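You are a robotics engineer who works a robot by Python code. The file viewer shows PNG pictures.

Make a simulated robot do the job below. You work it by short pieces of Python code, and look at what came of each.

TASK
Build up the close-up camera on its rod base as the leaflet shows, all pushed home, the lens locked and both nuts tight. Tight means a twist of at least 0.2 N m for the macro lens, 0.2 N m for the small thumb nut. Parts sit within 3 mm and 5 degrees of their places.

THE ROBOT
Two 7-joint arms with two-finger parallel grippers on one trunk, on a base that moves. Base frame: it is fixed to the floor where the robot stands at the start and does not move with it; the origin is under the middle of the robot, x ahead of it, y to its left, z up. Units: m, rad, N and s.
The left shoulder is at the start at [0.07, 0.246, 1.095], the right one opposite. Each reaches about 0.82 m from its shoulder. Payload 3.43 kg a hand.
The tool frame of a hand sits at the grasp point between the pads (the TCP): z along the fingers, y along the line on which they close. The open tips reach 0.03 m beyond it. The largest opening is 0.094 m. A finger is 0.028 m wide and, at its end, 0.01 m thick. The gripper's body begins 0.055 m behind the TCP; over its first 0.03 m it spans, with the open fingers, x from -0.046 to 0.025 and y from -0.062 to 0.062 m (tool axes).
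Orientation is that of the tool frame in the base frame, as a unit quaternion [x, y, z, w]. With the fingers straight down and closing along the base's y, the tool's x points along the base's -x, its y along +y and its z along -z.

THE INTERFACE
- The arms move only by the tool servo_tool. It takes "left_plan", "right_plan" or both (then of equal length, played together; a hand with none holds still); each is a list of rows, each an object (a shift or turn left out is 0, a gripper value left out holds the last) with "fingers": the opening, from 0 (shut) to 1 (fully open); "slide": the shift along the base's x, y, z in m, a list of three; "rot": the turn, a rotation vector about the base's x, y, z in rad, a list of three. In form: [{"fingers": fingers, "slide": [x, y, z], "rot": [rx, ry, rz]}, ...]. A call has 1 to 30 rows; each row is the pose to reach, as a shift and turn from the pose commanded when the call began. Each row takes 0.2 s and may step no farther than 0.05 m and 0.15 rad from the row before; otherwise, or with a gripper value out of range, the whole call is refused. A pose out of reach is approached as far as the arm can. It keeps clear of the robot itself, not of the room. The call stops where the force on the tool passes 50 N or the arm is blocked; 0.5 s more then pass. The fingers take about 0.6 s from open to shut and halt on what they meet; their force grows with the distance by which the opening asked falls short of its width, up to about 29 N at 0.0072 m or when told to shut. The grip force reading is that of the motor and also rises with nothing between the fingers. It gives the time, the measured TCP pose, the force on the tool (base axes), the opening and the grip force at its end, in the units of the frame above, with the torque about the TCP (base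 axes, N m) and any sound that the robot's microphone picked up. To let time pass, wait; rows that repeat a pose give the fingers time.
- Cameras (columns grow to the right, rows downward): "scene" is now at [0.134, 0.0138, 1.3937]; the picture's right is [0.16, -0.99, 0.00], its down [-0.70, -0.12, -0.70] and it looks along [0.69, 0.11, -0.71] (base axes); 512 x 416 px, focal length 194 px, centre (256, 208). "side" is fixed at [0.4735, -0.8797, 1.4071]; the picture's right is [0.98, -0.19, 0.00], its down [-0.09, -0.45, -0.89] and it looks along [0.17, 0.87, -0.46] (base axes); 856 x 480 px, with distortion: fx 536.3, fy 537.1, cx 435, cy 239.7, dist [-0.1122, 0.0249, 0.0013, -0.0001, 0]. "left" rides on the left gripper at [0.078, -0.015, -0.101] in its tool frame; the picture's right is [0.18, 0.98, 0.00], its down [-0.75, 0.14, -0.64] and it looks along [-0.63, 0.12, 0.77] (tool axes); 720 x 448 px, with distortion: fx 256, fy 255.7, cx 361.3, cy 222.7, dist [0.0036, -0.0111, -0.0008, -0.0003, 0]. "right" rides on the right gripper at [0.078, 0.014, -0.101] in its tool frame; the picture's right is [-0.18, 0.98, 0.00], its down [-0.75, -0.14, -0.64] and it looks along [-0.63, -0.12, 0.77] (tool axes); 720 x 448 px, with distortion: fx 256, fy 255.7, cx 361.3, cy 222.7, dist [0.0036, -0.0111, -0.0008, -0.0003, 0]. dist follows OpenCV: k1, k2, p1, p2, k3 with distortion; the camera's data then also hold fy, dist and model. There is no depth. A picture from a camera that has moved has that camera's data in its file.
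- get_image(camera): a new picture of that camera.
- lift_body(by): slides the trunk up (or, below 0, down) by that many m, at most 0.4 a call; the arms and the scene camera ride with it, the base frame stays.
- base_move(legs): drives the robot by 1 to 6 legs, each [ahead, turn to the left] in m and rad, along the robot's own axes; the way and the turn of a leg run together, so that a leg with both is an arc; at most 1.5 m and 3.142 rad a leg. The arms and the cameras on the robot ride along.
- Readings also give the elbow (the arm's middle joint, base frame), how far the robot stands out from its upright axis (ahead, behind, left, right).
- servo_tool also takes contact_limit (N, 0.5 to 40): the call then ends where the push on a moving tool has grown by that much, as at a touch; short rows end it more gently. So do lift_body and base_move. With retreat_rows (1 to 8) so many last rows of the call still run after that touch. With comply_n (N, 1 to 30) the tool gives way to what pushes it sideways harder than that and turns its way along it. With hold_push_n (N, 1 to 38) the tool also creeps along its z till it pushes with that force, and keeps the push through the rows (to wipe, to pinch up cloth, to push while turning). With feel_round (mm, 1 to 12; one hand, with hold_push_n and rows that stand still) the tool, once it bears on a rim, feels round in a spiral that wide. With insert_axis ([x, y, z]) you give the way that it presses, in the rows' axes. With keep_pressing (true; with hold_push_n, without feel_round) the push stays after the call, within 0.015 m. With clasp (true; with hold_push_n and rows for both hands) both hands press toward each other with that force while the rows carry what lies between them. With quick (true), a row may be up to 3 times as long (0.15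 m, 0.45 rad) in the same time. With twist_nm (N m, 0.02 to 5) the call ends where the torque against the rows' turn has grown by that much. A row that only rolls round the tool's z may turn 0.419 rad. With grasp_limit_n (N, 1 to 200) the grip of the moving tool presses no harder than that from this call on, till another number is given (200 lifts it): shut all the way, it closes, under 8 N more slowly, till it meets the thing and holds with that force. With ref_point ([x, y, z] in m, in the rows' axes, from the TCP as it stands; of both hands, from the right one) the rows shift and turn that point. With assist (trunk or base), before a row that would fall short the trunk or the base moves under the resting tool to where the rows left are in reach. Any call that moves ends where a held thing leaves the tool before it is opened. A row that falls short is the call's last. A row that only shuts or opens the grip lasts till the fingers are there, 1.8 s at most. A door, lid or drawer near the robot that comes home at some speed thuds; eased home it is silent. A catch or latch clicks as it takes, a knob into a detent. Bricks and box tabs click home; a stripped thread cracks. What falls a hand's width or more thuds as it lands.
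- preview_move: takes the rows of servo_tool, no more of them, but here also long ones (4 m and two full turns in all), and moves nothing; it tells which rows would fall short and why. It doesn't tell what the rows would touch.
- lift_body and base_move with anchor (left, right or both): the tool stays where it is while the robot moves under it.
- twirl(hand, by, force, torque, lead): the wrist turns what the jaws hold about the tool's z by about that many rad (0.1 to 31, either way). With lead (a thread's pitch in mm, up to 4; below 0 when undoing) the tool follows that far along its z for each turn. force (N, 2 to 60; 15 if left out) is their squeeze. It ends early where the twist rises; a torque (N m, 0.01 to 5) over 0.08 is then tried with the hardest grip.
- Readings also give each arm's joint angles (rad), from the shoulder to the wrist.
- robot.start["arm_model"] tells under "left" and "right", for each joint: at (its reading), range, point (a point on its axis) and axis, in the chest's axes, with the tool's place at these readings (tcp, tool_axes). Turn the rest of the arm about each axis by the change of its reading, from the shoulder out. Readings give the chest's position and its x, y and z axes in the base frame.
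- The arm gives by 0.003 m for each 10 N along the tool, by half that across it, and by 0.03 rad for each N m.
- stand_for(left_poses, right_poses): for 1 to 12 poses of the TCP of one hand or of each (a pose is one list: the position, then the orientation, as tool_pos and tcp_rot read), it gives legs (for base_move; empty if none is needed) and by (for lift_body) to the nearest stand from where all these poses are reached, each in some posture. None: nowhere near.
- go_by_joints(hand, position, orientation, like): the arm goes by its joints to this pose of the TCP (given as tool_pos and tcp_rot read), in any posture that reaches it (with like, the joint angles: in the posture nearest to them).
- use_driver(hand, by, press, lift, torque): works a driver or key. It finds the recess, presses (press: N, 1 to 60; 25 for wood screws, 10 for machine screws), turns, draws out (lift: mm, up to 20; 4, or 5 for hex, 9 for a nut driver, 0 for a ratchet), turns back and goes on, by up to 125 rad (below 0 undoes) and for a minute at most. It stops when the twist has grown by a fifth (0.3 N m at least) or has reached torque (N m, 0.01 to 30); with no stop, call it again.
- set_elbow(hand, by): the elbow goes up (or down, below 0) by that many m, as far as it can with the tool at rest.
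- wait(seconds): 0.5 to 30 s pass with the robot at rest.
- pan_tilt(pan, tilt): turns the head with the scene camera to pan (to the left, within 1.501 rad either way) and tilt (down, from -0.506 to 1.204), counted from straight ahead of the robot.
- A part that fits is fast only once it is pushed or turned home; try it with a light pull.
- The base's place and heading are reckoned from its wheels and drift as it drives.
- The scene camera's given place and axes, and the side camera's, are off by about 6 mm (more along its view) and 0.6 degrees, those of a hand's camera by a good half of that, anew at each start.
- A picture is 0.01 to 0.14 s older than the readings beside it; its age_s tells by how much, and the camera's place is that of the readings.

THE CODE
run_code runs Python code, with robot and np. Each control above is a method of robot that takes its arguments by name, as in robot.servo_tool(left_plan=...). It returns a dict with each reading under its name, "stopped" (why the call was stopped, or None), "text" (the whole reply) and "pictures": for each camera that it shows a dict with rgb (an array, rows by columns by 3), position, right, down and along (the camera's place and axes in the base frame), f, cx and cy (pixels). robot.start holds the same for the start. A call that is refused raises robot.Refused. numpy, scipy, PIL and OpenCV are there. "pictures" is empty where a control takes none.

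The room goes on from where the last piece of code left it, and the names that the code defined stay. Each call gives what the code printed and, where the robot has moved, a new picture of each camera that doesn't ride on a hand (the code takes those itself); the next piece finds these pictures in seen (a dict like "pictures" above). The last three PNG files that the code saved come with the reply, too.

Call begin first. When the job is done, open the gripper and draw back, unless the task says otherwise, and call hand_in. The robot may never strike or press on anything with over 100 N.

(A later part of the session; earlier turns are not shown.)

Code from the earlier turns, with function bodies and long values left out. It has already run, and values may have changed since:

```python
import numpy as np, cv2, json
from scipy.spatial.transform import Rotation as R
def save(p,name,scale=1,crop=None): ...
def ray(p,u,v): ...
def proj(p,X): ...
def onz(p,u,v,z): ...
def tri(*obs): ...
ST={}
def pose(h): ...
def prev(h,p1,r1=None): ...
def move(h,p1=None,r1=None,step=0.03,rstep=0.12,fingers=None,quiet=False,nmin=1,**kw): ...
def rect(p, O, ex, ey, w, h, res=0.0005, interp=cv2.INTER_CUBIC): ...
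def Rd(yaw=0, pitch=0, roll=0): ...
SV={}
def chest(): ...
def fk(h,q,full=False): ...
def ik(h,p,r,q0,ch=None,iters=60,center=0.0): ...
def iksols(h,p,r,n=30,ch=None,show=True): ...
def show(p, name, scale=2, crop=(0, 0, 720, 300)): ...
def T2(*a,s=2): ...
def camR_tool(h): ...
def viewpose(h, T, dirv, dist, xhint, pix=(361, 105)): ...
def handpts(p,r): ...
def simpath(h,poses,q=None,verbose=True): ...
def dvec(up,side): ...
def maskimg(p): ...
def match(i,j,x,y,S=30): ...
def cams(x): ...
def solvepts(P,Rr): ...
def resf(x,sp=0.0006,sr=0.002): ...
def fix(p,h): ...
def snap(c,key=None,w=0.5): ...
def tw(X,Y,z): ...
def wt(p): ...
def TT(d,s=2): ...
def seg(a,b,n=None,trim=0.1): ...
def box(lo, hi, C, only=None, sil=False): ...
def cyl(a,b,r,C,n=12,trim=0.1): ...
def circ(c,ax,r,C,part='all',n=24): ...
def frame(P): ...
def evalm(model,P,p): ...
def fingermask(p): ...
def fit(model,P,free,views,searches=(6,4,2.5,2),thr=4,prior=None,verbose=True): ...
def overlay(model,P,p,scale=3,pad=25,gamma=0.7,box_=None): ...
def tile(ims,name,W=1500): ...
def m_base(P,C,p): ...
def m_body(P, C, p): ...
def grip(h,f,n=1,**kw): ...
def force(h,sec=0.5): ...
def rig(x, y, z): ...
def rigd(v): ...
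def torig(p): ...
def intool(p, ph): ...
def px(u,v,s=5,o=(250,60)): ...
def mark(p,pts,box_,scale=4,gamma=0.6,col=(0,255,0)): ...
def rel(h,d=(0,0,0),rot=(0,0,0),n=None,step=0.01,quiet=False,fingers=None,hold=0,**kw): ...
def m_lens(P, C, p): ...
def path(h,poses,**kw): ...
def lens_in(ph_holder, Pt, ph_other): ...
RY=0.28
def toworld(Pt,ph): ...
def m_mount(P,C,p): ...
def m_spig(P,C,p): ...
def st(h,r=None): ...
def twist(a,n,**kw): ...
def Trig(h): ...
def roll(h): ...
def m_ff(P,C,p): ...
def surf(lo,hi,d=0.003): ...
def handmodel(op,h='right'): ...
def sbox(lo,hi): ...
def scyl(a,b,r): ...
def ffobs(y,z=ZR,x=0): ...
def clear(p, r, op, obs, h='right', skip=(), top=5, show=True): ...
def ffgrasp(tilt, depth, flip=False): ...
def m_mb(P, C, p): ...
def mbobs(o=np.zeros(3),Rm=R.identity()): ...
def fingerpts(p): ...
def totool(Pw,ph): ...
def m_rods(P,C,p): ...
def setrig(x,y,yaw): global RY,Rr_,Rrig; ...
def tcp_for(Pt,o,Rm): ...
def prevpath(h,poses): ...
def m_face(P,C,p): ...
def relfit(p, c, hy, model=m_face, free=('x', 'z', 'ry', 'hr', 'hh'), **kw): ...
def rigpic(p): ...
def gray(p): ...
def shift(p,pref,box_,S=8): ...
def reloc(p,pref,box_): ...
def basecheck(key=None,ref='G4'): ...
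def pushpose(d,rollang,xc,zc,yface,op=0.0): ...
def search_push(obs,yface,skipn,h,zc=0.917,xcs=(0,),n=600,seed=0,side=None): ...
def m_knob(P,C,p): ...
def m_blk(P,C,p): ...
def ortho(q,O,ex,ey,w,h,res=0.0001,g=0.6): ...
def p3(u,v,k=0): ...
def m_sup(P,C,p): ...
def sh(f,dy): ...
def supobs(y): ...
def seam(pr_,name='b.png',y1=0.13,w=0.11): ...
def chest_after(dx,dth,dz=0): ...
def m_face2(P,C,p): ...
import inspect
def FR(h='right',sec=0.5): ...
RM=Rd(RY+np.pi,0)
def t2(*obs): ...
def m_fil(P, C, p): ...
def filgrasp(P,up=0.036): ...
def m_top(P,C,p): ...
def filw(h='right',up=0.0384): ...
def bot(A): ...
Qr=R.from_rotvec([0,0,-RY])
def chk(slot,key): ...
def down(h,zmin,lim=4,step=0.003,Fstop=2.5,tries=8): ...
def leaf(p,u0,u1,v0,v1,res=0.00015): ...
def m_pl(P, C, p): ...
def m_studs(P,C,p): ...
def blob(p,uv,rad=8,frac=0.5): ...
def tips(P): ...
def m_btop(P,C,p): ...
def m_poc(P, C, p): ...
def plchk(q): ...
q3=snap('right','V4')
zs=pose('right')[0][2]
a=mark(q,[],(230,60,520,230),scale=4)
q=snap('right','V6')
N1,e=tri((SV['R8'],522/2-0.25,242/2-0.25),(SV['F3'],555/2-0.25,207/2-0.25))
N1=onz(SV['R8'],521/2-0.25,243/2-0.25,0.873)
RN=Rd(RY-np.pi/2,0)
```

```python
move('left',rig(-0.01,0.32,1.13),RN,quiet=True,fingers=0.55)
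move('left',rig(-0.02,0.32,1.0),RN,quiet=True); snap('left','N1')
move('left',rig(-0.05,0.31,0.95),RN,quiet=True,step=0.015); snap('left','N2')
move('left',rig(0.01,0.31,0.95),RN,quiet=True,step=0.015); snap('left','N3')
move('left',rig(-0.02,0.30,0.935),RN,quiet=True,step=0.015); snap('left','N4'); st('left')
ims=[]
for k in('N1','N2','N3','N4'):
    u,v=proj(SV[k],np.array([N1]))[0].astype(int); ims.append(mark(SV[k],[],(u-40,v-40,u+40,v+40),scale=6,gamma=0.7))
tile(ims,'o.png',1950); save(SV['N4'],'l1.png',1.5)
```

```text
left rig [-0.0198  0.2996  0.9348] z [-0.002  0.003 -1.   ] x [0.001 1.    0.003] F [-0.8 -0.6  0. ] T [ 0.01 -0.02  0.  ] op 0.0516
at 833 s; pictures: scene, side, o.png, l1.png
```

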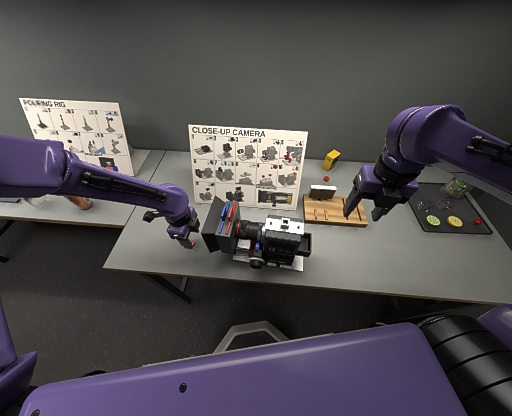

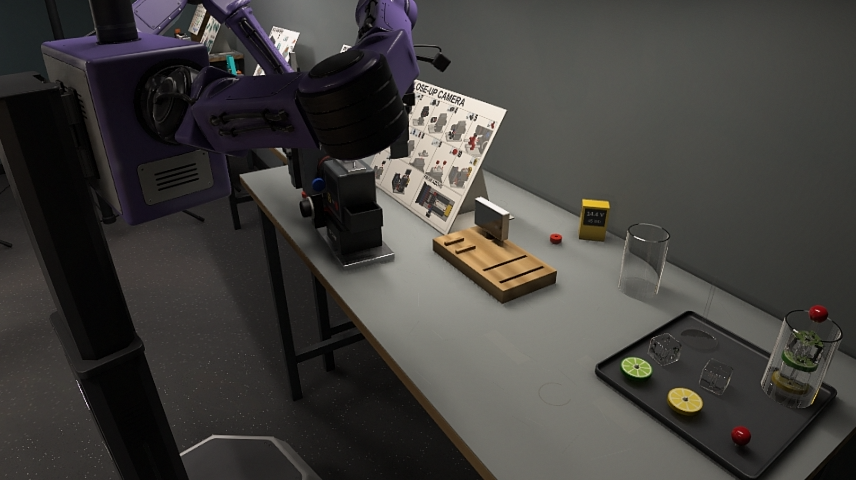

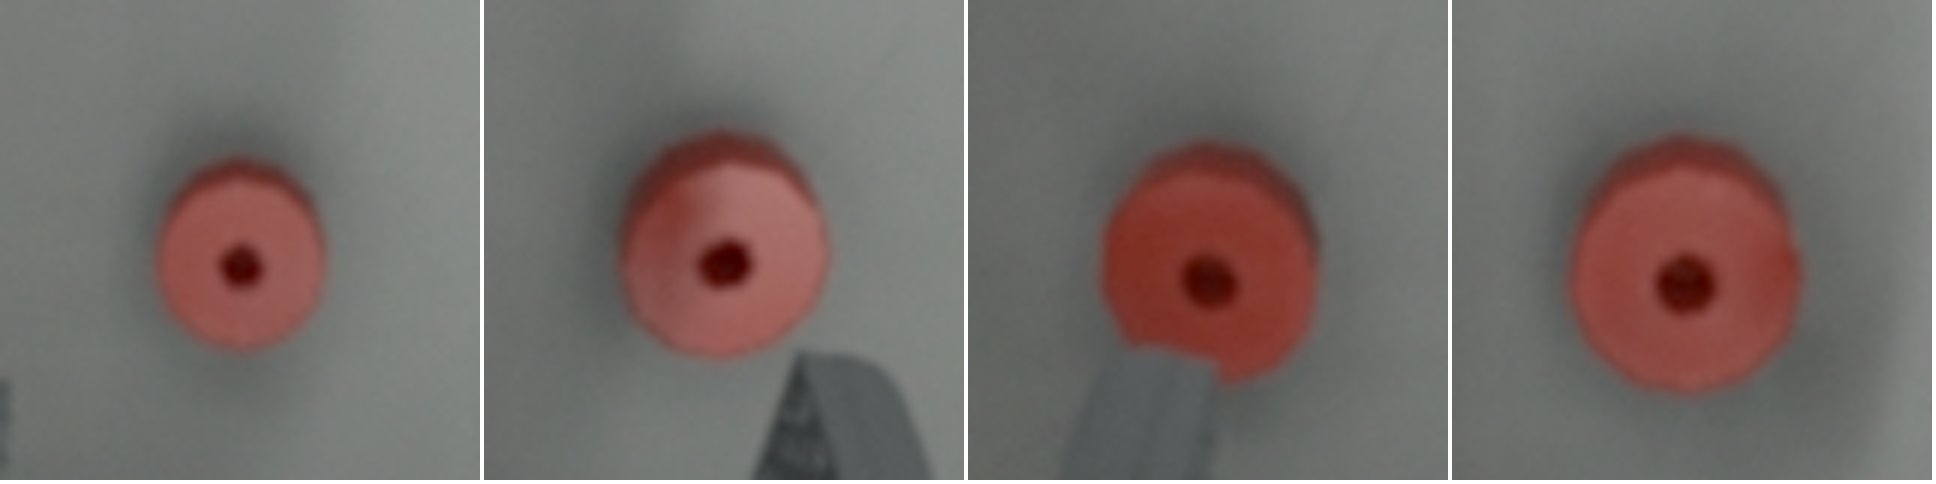

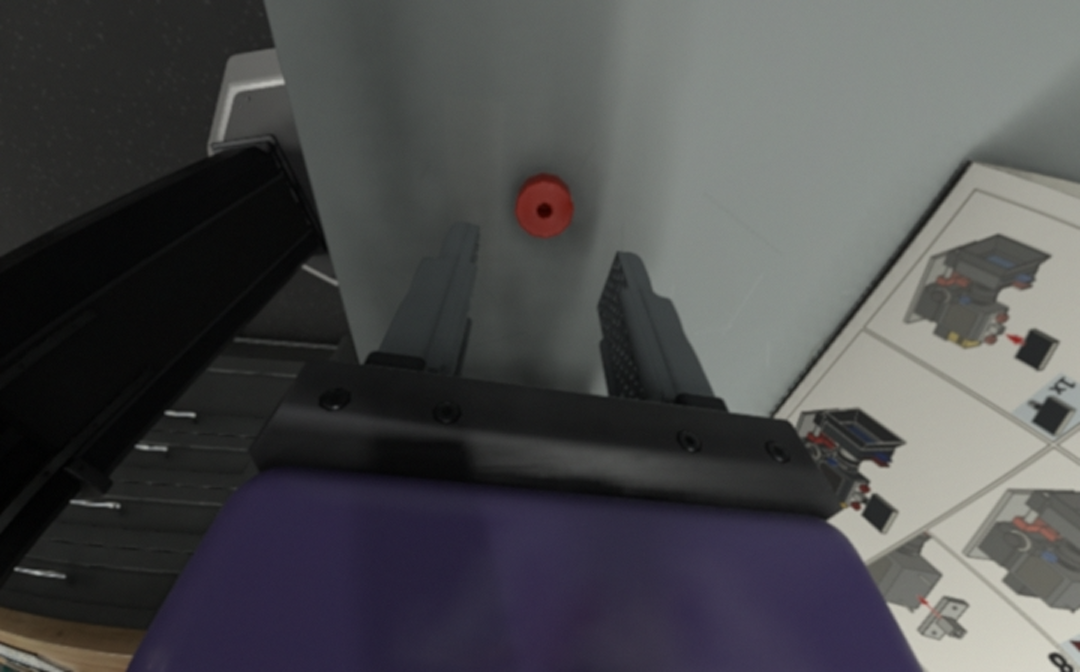

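```python
def m_nut(P,C,p):
    L=circ([0,0,0],[0,0,1],P['r'],C,n=32)+circ([0,0,0],[0,0,1],P['hr'],C,n=12)+circ([0,0,-P['h']],[0,0,1],P['r'],C,'near',n=32)
    return L
PN=dict(x=N1[0],y=N1[1],z=0.873,yaw=0,rx=0,ry=0,r=0.0125,hr=0.003,h=0.011)
PN=fit(m_nut,PN,['x','y','z','r','hr','h'],[SV[k] for k in('N1','N2','N3','N4')],searches=(5,3,2,1.5),thr=2.5); print(torig(frame(PN)[0]))
for k in('N1','N2','N3','N4'):
    Q=fit(m_nut,PN,['x','y'],[SV[k]],searches=(2,1.5),thr=2.5,verbose=False); print(k,torig(frame(Q)[0]))
tile([overlay(m_nut,PN,SV[k],scale=7,pad=10) for k in('N1','N2','N3','N4')],'o.png',1950)
```

```text
n [57, 53, 47, 55] mad 0.33 x=0.3924(0.1) y=0.4360(0.2) z=0.8743(0.5) r=0.0131(0.1) hr=0.0028(0.1) h=0.0078(0.5)
[-0.0208  0.3109  0.8743]
N1 [-0.0211  0.3113  0.8743]
N2 [-0.0206  0.3116  0.8743]
N3 [-0.0207  0.3102  0.8743]
N4 [-0.0211  0.3102  0.8743]
at 833 s; pictures: o.png
```

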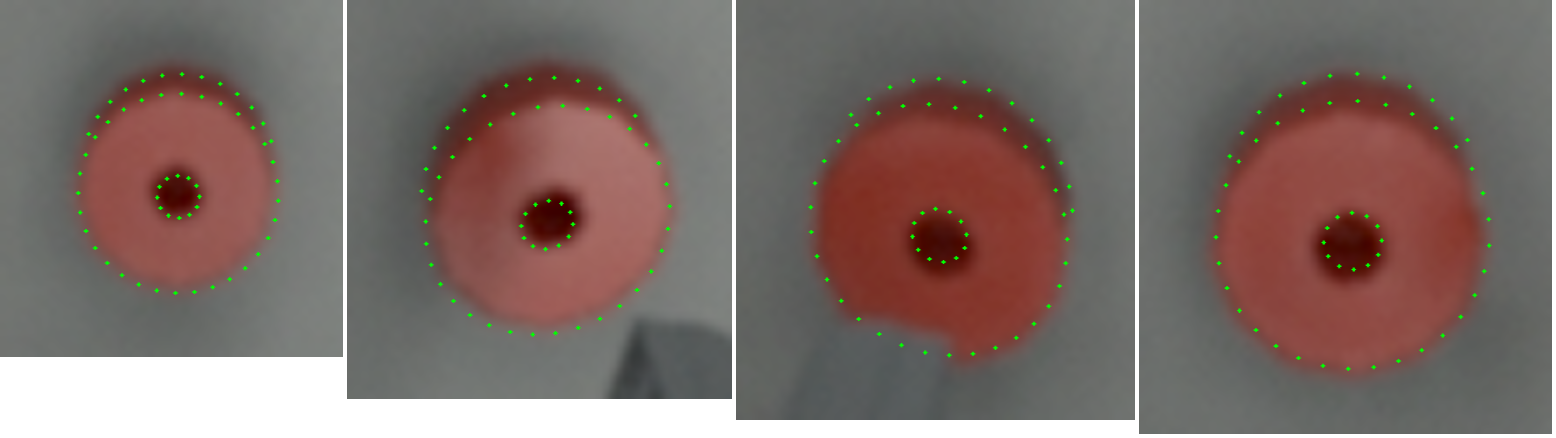

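```python
def dark(p,X,rad=7):
    q=dict(p); q['rgb']=255-np.repeat(p['rgb'][...,:1],3,2); return blob(q,proj(p,np.array([X]))[0],rad=rad)
o=frame(PN)[0]; ob=[(SV[k],*dark(SV[k],o)) for k in('N1','N2','N3','N4')]
X,e=tri(*ob); print(torig(X),e)
for a in ob: print(torig(onz(*a,0.8735)))
Xn=np.mean([onz(*a,0.8735) for a in ob],0)
move('left',[Xn[0],Xn[1],0.915],RN,quiet=True,step=0.008,fingers=0.42)
q=snap('left','N5'); X5=onz(q,*dark(q,Xn),0.8735); print('in tool',q['tq'].inv().apply(X5-q['tp']),torig(X5))
ims=[rect(SV[k],X5+rigd([-0.02,0.02,0]),rigd([1,0,0]),rigd([0,-1,0]),0.04,0.04,0.0001) for k in('N4','N5','R8','V2')]
tile(ims[:3],'o.png',1950)
```

```text
[-0.0209  0.3111  0.8751] [0.5, 1.0, 0.9, 0.7]
[-0.0211  0.3111  0.8735]
[-0.0204  0.3115  0.8735]
[-0.0208  0.3096  0.8735]
[-0.021   0.3098  0.8735]
in tool [0.0002 0.0006 0.0418] [-0.0202  0.3109  0.8735]
at 835 s; pictures: scene, side, o.png
```

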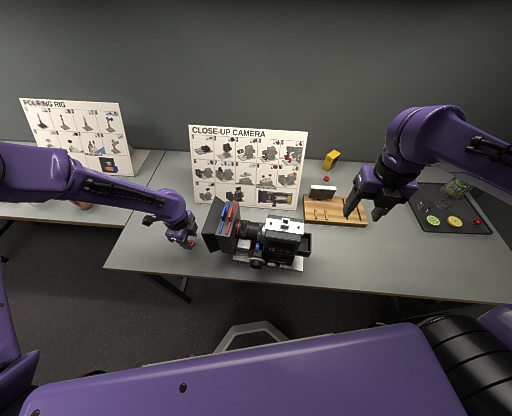

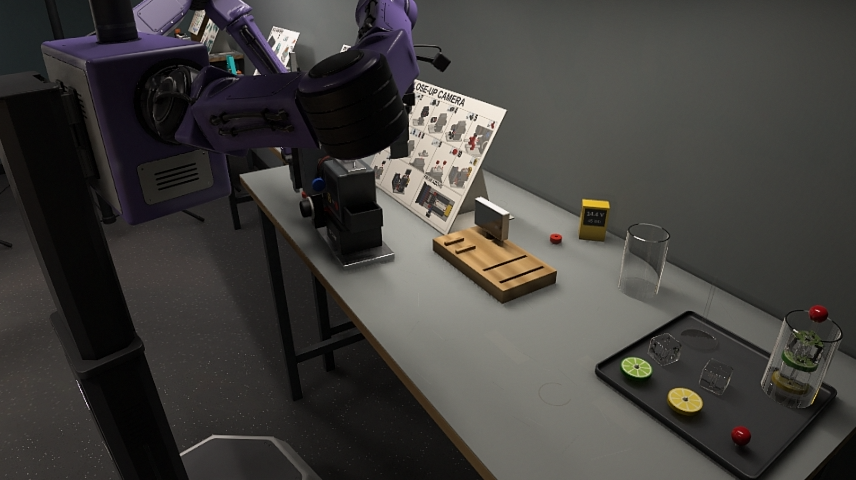

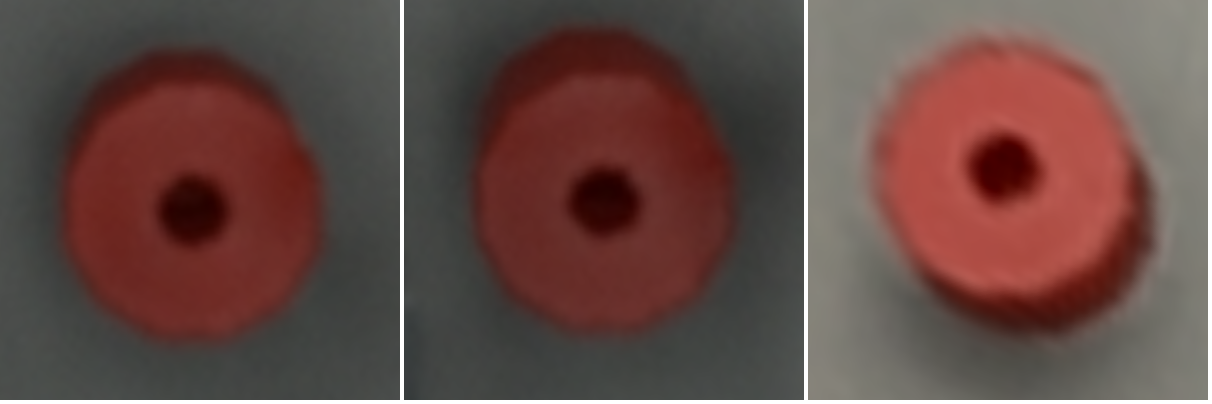

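```python
rel('left',RN.apply([0.0002,0.0004,0])+[0,0,0.8938-pose('left')[0][2]],step=0.002,contact_limit=4,quiet=True); st('left')
q=snap('left','N6'); X6=onz(q,*dark(q,Xn),0.8735); print('in tool',q['tq'].inv().apply(X6-q['tp']),torig(X6))
grip('left',0.32); grip('left',0.0,grasp_limit_n=200); st('left'); print(FR('left'))
zg=pose('left')[0][2]
rel('left',[0,0,0.04],step=0.005,quiet=True); st('left')
q=snap('left','N7')
P0=dict(PN); o=q['tp']+q['tq'].apply([0,0,zg-0.8735]); P0.update(x=o[0],y=o[1],z=o[2],r=0.0128,h=0.012)
uv=dark(q,o); Xh=onz(q,*uv,o[2]); print('hole in tool',q['tq'].inv().apply(Xh-q['tp']))
tile([mark(SV['N6'],[],(300,110,420,230),scale=7),overlay(m_nut,P0,q,scale=7,box_=(300,110,420,230))],'o.png',1950)
```

```text
left rig [-0.0218  0.3118  0.8932] z [ 0.008 -0.007 -1.   ] x [ 0.003  1.    -0.007] F [ 0.2 -0.6  0.6] T [ 0.04 -0.    0.02] op 0.0394
in tool [-0.001   0.0018  0.0196] [-0.0199  0.3105  0.8735]
 left rig [-0.0214  0.3116  0.8928] z [ 0.008 -0.007 -1.   ] x [ 0.003  1.    -0.007] F [ 0.5 -0.3  0. ] T [-0.02  0.03 -0.01] op 0.0237
(array([ 0.2336, -0.2747, -0.7   ]), array([-0.0343, -0.011 , -0.04  ]))
 left rig [-0.0207  0.3117  0.9331] z [ 0.006 -0.005 -1.   ] x [ 0.003  1.    -0.005] F [-0.5 -0.1  0.1] T [ 0.03 -0.01  0.01] op 0.0237
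hole in tool [-0.0014  0.0021  0.0193]
at 842 s; pictures: scene, side, o.png
```

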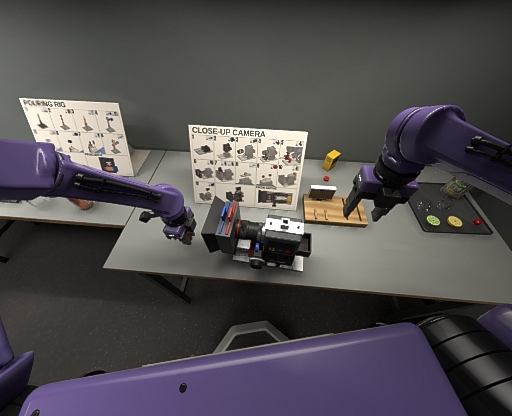

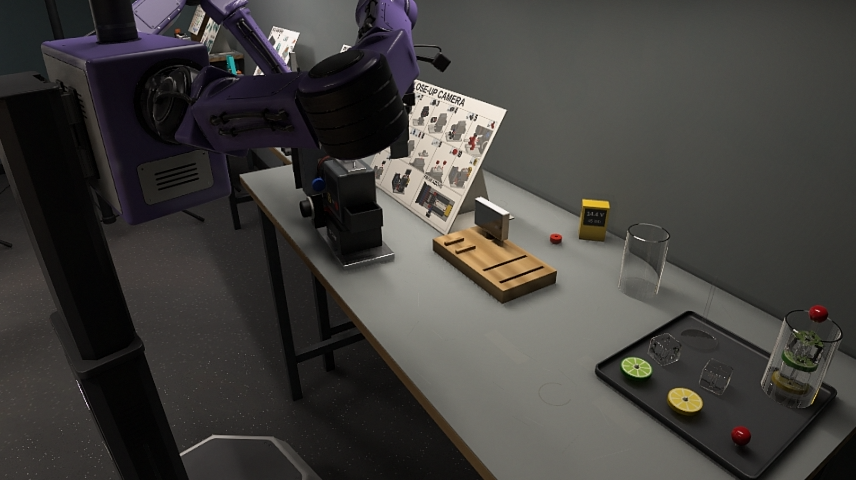

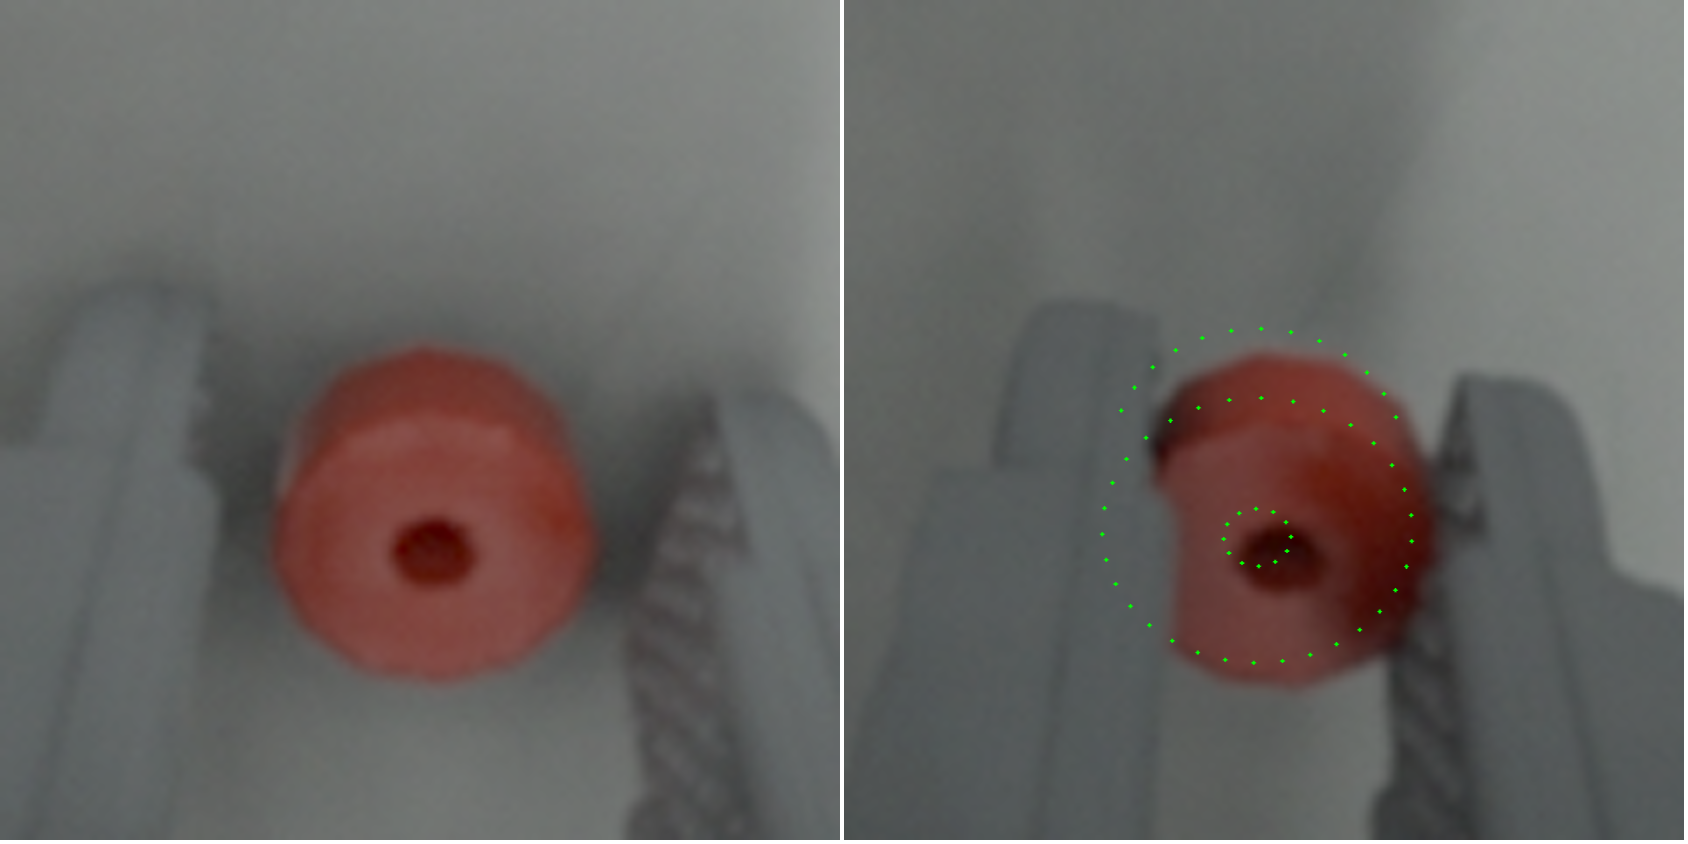

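```python
def intoolpx(q,u,v,z):
    o,w=ray(q,u,v); o2=q['tq'].inv().apply(o-q['tp']); w2=q['tq'].inv().apply(w); return o2+w2*(z-o2[2])/w2[2]
q=SV['N7']; print(intoolpx(q,344.4,155.4,0.03),intoolpx(q,388,163.6,0.03))
path('left',[(rig(-0.02,0.31,1.16),RN),(rig(0.0,0.12,1.16),RN),(rig(0.0,0.04,1.15),RN)])
q1=snap('left','N8')
move('left',rig(0.0,0.025,1.118),RN,step=0.006,quiet=True,contact_limit=4); st('left')
q2=snap('left','N9')
tile([mark(q1,[rig(0,0.0407,1.0655)],(290,80,440,230),scale=6),mark(q2,[rig(0,0.0407,1.0655)],(290,80,440,230),scale=6)],'o.png',1950)
```

```text
[ 0.0123 -0.0107  0.03  ] [0.0121 0.0153 0.03  ]
t=847.7 stop=None
  left p=[0.4881, 0.1829, 1.1506] q=[0.603, 0.797, -0.001, 0.0] F=[0.2, 0.0, -0.6] T=[-0.01, 0.04, -0.02] op=0.0237 g=29.2 j=[2.62, -0.209, 0.878, 1.555, 0.065, -1.309, -0.51]
  >> left joints allow a turn about the tool's z of: [3.84, -0.349]
   elbow [0.1977, 0.2998, 1.4652] rig [0.0017 0.0413 1.1506]
 left rig [-0.0017  0.0226  1.118 ] z [-0.003  0.    -1.   ] x [0.003 1.    0.   ] F [-1.   1.   0.4] T [-0.02 -0.04 -0.02] op 0.0237
at 851 s; pictures: scene, side, o.png
```

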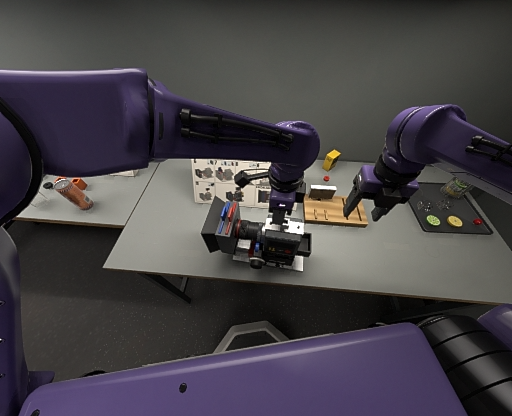

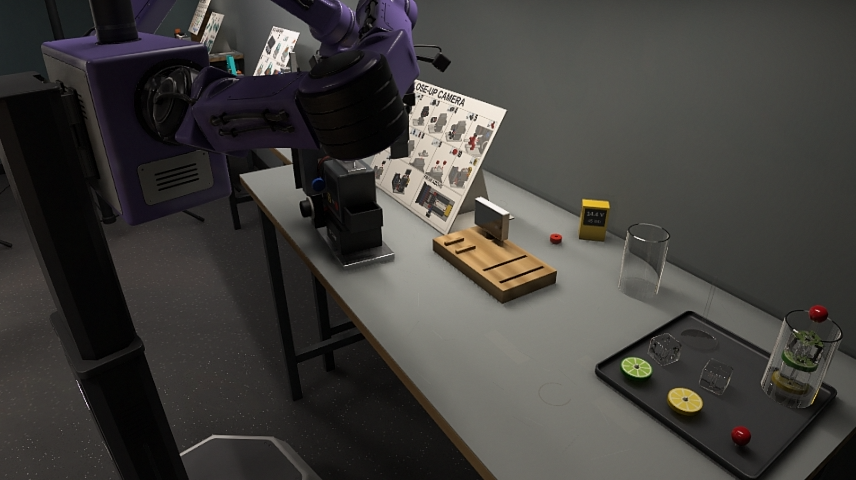

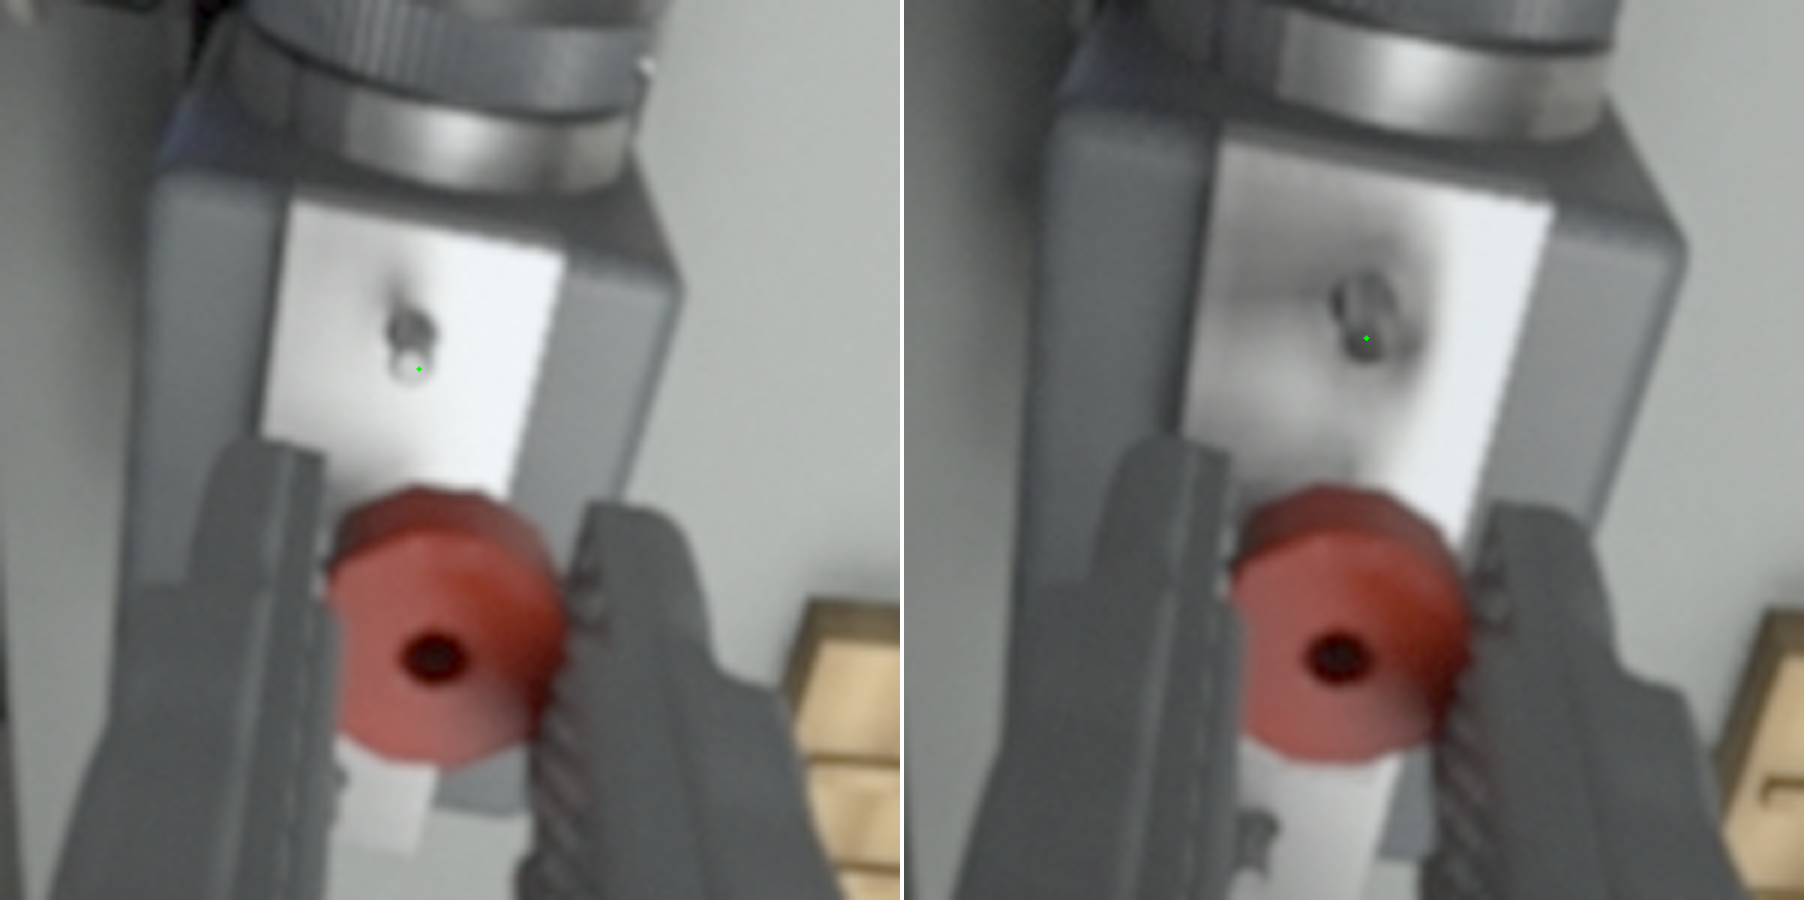

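```python
def m_plend(P,C,p):
    one=lambda n:(np.ones(n,bool),); a,b=P['a'],P['b']; s=P['end']
    return [seg([-a,s*b,0],[a,s*b,0],n=14)+one(14)]+[seg([k*a,s*b,0],[k*a,s*P.get('yl',0.04),0],n=8)+one(8) for k in(-1,1)]
o=rig(0,0.0024,1.0539); PE=dict(x=o[0],y=o[1],z=o[2],yaw=RY,rx=0,ry=0,a=0.0178,b=0.0524,end=1,yl=0.025)
for k,tip in(('N8',(290+411/6-0.42,80+368/6-0.42)),('N9',(290+(1366-904)/6-0.42,80+341/6-0.42))):
    A=fit(m_plend,PE,['x','y'],[SV[k]],searches=(3,2,1.5)); t=onz(SV[k],*tip,1.0655); print(k,torig(frame(A)[0]),torig(t),torig(t)-torig(frame(A)[0]))
NT=np.array([-0.0014,0.0021,0.0193])
def nutchk(h='left',key='NN',off=np.array([0,0.0383])):
    q=snap(h,key); P=dict(PE); P['yl']=0.043
    A=fit(m_plend,P,['x','y'],[q],searches=(3,2,1.5),verbose=False)
    o=q['tp']+q['tq'].apply(NT); Xh=onz(q,*dark(q,o),o[2]); Xb=Xh+q['tq'].apply([0,0,0.012])
    e=torig(Xb)-torig(frame(A)[0])-[off[0],off[1],0.0116]
    print('nut bottom - stud tip',e,'tilt',Qr.apply(q['tq'].apply([0,0,1])).round(4)); return e,q,A
A=fit(m_plend,PE,['x','y'],[SV['N9']],searches=(3,2,1.5),verbose=False)
tgt=frame(A)[0]+rigd([0,0.0383,0]); q=SV['N9']; cur=q['tp']+q['tq'].apply(NT+[0,0,0.012]); d=tgt-cur; d[2]=0; print(Qr.apply(d))
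rel('left',d,step=0.004,quiet=True); rel('left',[0,0,1.102-pose('left')[0][2]],step=0.003,quiet=True,contact_limit=3); st('left')
e,q,A=nutchk()
tile([overlay(m_plend,A,q,scale=7,box_=(290,90,440,230))],'o.png',1950)
p0,r0=pose('left')
for a in(-0.35,-0.55,0.55): print(a,prev('left',p0,r0*R.from_rotvec([0,0,a]))['text'])
```

```text
n [30] mad 0.01 x=0.4960(0.1) y=0.1447(0.1)
N8 [-0.0012  0.0023  1.0539] [-0.001   0.0406  1.0655] [0.0002 0.0382 0.0116]
n [30] mad 0.03 x=0.4973(0.1) y=0.1443(0.1)
N9 [-0.0001  0.0016  1.0539] [0.0001 0.0403 1.0655] [0.0001 0.0387 0.0116]
[-0.0004  0.0176  0.    ]
 left rig [-0.0012  0.0403  1.102 ] z [-0.003  0.    -1.   ] x [0.003 1.    0.   ] F [ 1.2 -0.2 -0.7] T [ 0.01  0.01 -0.04] op 0.0237
nut bottom - stud tip [ 0.0003 -0.0009  0.005 ] tilt [-0.0045 -0.0019 -1.    ]
every row is in reach
-0.35 every row is in reach
every row is in reach
-0.55 every row is in reach
every row is in reach
0.55 every row is in reach
at 855 s; pictures: scene, side, o.png
```

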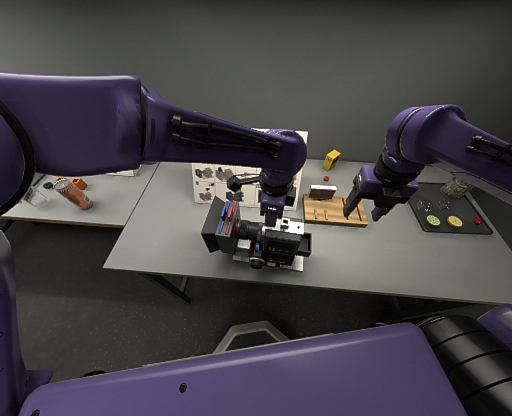

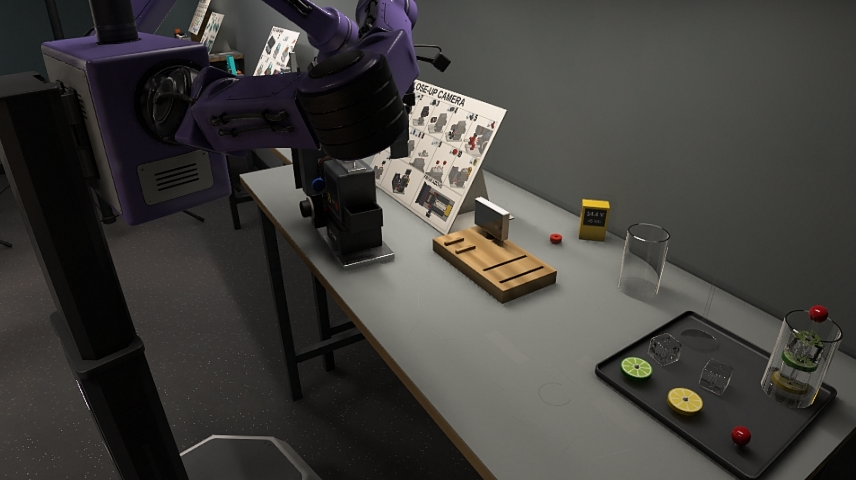

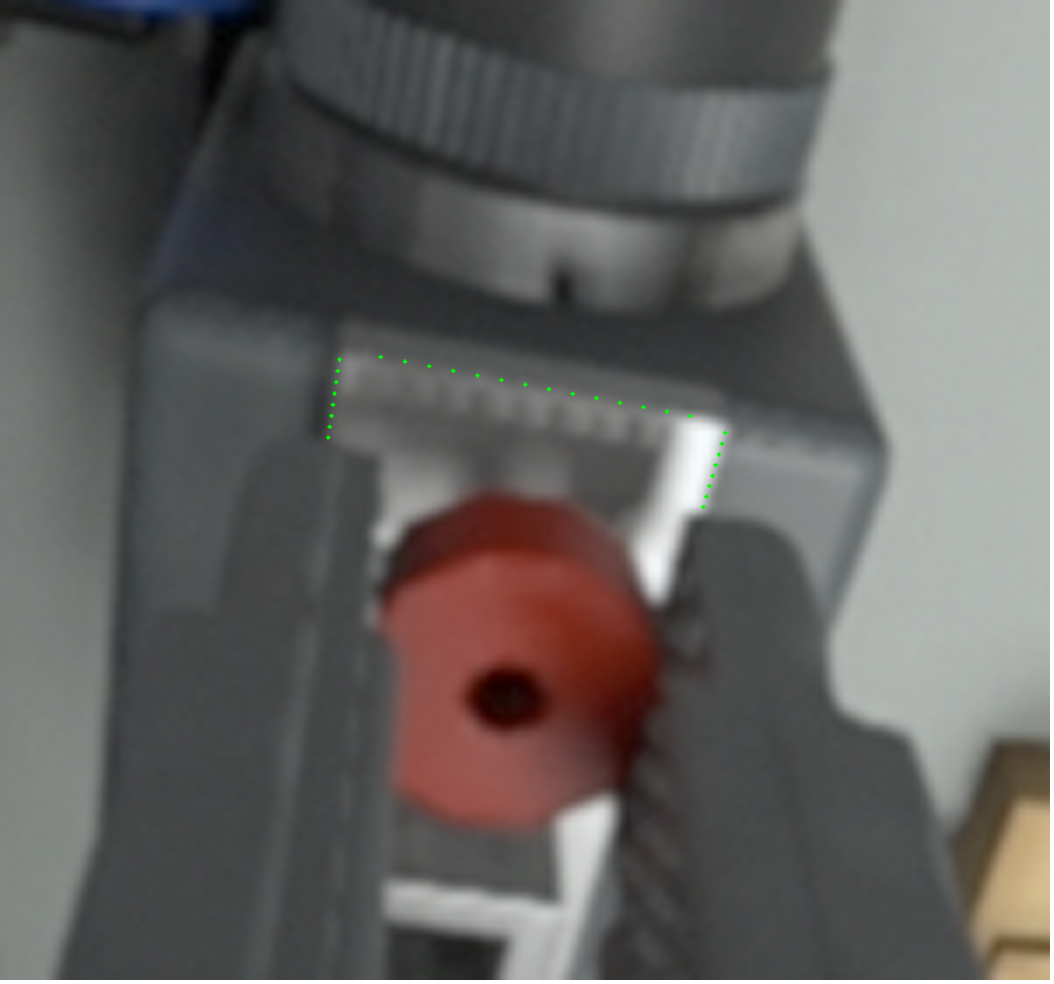

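```python
def touch(h,dmax=0.008,lim=2.5):
    r=rel(h,[0,0,-dmax],step=0.0005,contact_limit=lim,quiet=True) if dmax<=0.015 else None
    F,T=FR(h); p_=torig(pose(h)[0]); print('  touch',p_,F.round(1),T.round(2),bool(r['stopped'])); return p_,F
import io,contextlib
def silent(f,*a,**k):
    with contextlib.redirect_stdout(io.StringIO()): return f(*a,**k)
rel('left',rigd([0,0.008,0]),n=3,quiet=True)
pf,F=touch('left',0.010)
rel('left',[0,0,0.003],n=2,quiet=True)
rel('left',rigd([-0.0002,-0.0072,0]),n=4,quiet=True); st('left')
e,q,A=nutchk()
```

```text
touch [-0.0025  0.0488  1.0918] [ 0.9 -0.2 -0.5] [-0.01 -0.01 -0.03] False
 left rig [-0.0016  0.0482  1.0966] z [-0.    0.01 -1.  ] x [-0.006  1.     0.01 ] F [-1.1 10.   1.1] T [ 0.27 -0.03  0.02] op 0.0236
nut bottom - stud tip [-0.001   0.0077 -0.0002] tilt [-0.0012  0.0097 -1.    ]
at 863 s; pictures: scene, side
```

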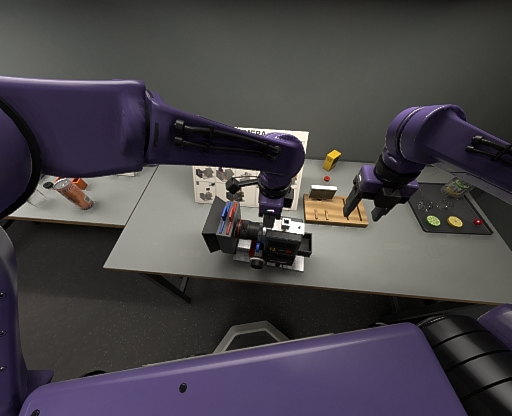

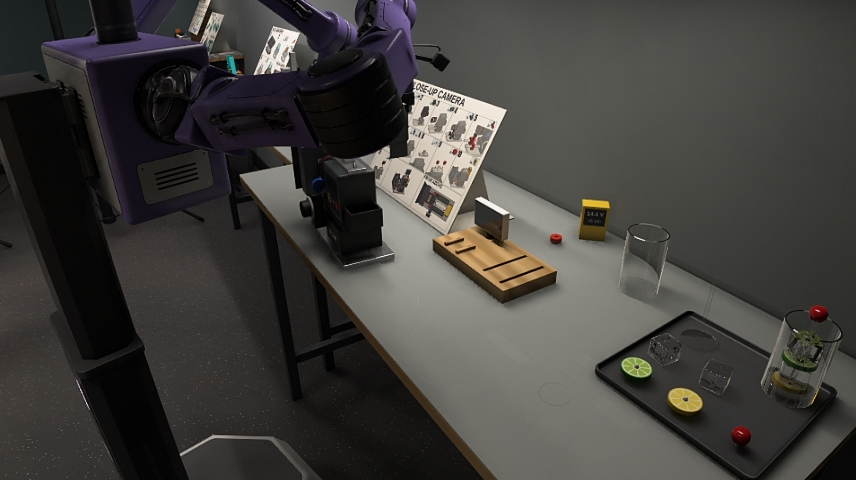

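```python
rel('left',rigd([0,0.007,0]),n=3,quiet=True); print(FR('left')); st('left')
rel('left',[0,0,0.02],n=4,quiet=True); st('left')
e,q,A=nutchk(); print(torig(frame(A)[0]))
tile([overlay(m_plend,A,q,scale=7,box_=(290,70,440,230))],'o.png',1950)
```

```text
(array([0.4668, 0.9067, 0.2   ]), array([-0.0192, -0.0673,  0.02  ]))
 left rig [-0.0011  0.0505  1.0958] z [-0.    -0.003 -1.   ] x [-0.006  1.    -0.003] F [0.5 0.9 0.2] T [-0.02 -0.07  0.02] op 0.0236
 left rig [-0.0023  0.0486  1.1153] z [-0.    -0.003 -1.   ] x [-0.006  1.    -0.003] F [ 0.3  0.7 -0.4] T [ 0.02 -0.02  0.03] op 0.0236
nut bottom - stud tip [-0.0001  0.0076  0.0185] tilt [-0.0004 -0.0042 -1.    ]
[-0.0007  0.0028  1.0539]
at 866 s; pictures: scene, side, o.png
```

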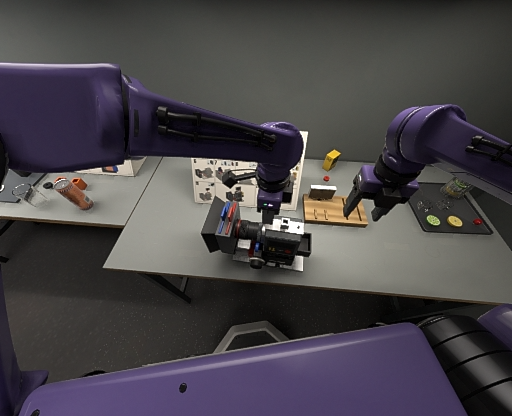

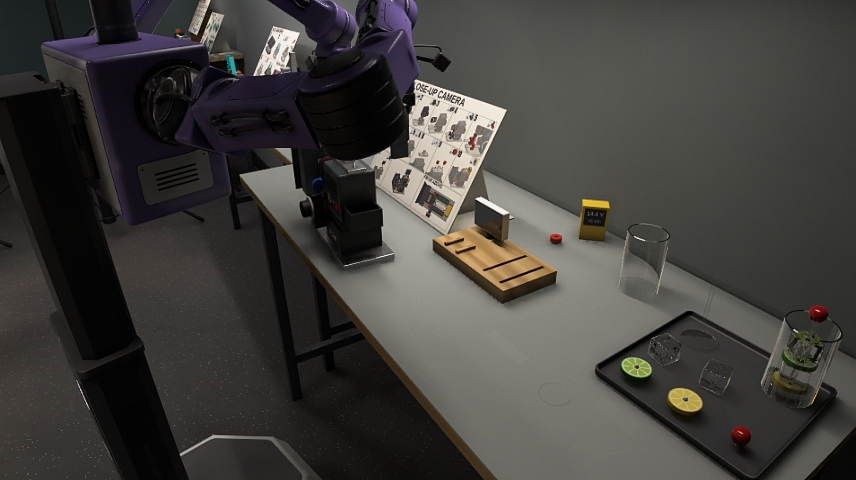

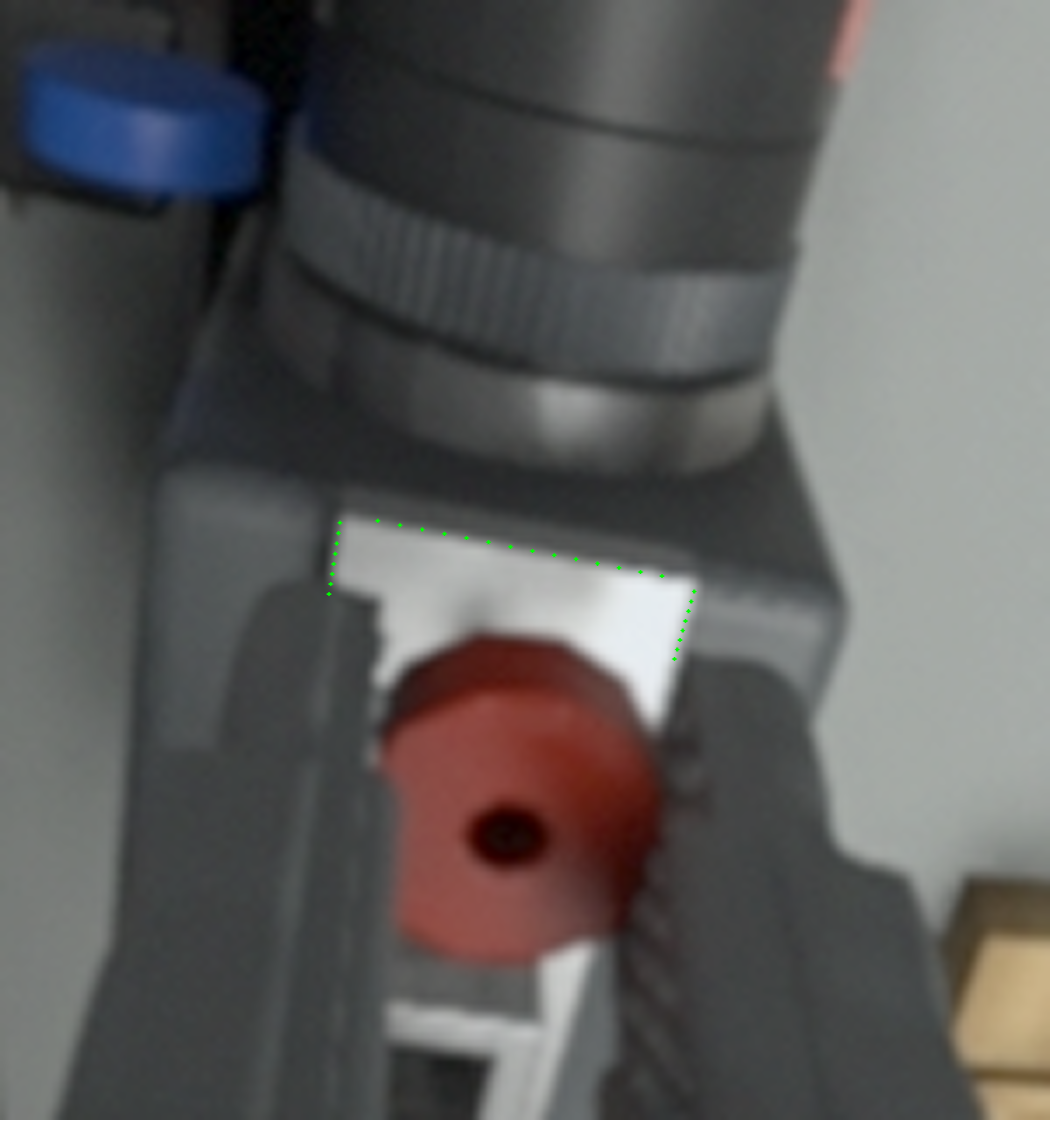

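```python
print(ST['right_joint_angles'] if 'right_joint_angles' in ST else [k for k in ST.keys()])
T_=rig(0,0.04,1.075); p0,r0=pose('right')
cands={}
for nm,dv,xh in [('far_down',[0.45,-0.89,0.03],[0,0,-1]),('near_down',[-0.45,-0.89,0.03],[0,0,-1]),('far_side',[0.45,-0.89,0.03],rigd([1,0,0])),('near_side',[-0.45,-0.89,0.03],rigd([-1,0,0])),('far_up',[0.45,-0.89,0.03],[0,0,1])]:
    pv,rv=viewpose('right',T_,rigd(dv),0.26,xh); cands[nm]=(pv,rv)
    print(nm,torig(pv),Qr.apply(rv.apply([0,0,1])).round(2),'angle',(rv*r0.inv()).magnitude().round(2)); prev('right',pv,rv)
```

```text
['stopped', 'time_s', 'left_tool_pos', 'left_tcp_rot', 'left_wrist_force', 'left_ft_torque', 'left_opening', 'left_grasp_force', 'left_joint angles', 'left_elbow', 'right_tool_pos', 'right_tcp_rot', 'right_wrist_force', 'right_ft_torque', 'right_opening', 'right_grasp_force', 'right_joint angles', 'right_elbow', 'trunk travel left (down, up)', 'robot x, y, heading', 'stands out', 'chest position', 'chest axes', 'head pan, tilt', 'arm_model', "left joints allow a turn about the tool's z of", 'right hand out of reach, approached as far as the arm can', "right joints allow a turn about the tool's z of", 'left_mean force', 'right_mean force', 'stopped in row 11 (right hand)', 'stopped in row 10 (left hand)', 'the left tool went since the first touch', 'stopped in row 5 (left hand)', 'stopped in row 8 (left hand)', 'stopped in row 4 (right hand)', 'stopped in row 14 (right hand)', 'stopped in row 12 (left hand)', 'stopped in row 18 (right hand)', 'stopped in row 5 (right hand)', 'stopped in row 8 (right hand)', 'stopped in row 15 (right hand)', 'stopped in row 24 (right hand)']
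Traceback (most recent call last):
  File "code162", line 6, in <module>
    print(nm,torig(pv),Qr.apply(rv.apply([0,0,1])).round(2),'angle',(rv*r0.inv()).magnitude().round(2)); prev('right',pv,rv)
                                                                    ^^^^^^^^^^^^^^^^^^^^^^^^^^^^^^^
AttributeError: 'float' object has no attribute 'round'
at 866 s; pictures: none, as the robot has not moved
```

```python
print(ST['right_joint angles'],ST['right_elbow'])
for nm,dv,xh in [('far_down',[0.45,-0.89,0.03],[0,0,-1]),('near_down',[-0.45,-0.89,0.03],[0,0,-1]),('far_side',[0.45,-0.89,0.03],rigd([1,0,0])),('near_side',[-0.45,-0.89,0.03],rigd([-1,0,0])),('far_up',[0.45,-0.89,0.03],[0,0,1]),('near_up',[-0.45,-0.89,0.03],[0,0,1]),('near_farside',[-0.45,-0.89,0.03],rigd([1,0,0]))]:
    pv,rv=viewpose('right',T_,rigd(dv),0.26,xh); cands[nm]=(pv,rv)
    print(nm,torig(pv),Qr.apply(rv.apply([0,0,1])).round(2),'angle',round((rv*r0.inv()).magnitude(),2)); prev('right',pv,rv)
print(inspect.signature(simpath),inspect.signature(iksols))
```

```text
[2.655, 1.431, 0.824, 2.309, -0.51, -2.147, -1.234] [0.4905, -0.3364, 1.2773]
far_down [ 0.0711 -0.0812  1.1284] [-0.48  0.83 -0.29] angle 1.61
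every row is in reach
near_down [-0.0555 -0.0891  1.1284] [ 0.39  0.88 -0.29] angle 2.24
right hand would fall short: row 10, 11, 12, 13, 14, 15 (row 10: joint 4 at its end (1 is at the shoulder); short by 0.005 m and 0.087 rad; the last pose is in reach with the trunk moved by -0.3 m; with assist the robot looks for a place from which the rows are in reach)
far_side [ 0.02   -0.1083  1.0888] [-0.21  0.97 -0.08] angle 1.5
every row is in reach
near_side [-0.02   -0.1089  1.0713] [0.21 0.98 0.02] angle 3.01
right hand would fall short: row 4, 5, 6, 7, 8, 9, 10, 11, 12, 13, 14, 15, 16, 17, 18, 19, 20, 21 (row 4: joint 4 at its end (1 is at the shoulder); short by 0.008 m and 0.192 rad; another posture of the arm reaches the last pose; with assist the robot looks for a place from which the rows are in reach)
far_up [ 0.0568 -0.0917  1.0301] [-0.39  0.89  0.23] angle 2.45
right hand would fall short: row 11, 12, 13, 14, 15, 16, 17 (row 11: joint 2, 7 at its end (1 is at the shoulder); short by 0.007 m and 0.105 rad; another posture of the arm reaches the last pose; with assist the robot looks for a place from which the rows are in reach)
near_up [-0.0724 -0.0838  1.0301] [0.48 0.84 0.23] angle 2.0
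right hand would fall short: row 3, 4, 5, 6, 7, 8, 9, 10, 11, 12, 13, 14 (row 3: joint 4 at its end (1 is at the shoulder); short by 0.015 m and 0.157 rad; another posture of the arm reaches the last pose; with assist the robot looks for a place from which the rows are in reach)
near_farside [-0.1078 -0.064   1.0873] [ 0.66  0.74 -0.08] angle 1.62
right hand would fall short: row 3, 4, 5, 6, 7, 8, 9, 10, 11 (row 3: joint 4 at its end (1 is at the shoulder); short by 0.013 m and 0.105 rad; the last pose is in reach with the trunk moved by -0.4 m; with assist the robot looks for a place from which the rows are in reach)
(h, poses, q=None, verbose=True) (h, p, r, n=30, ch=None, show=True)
at 866 s; pictures: scene, side
```

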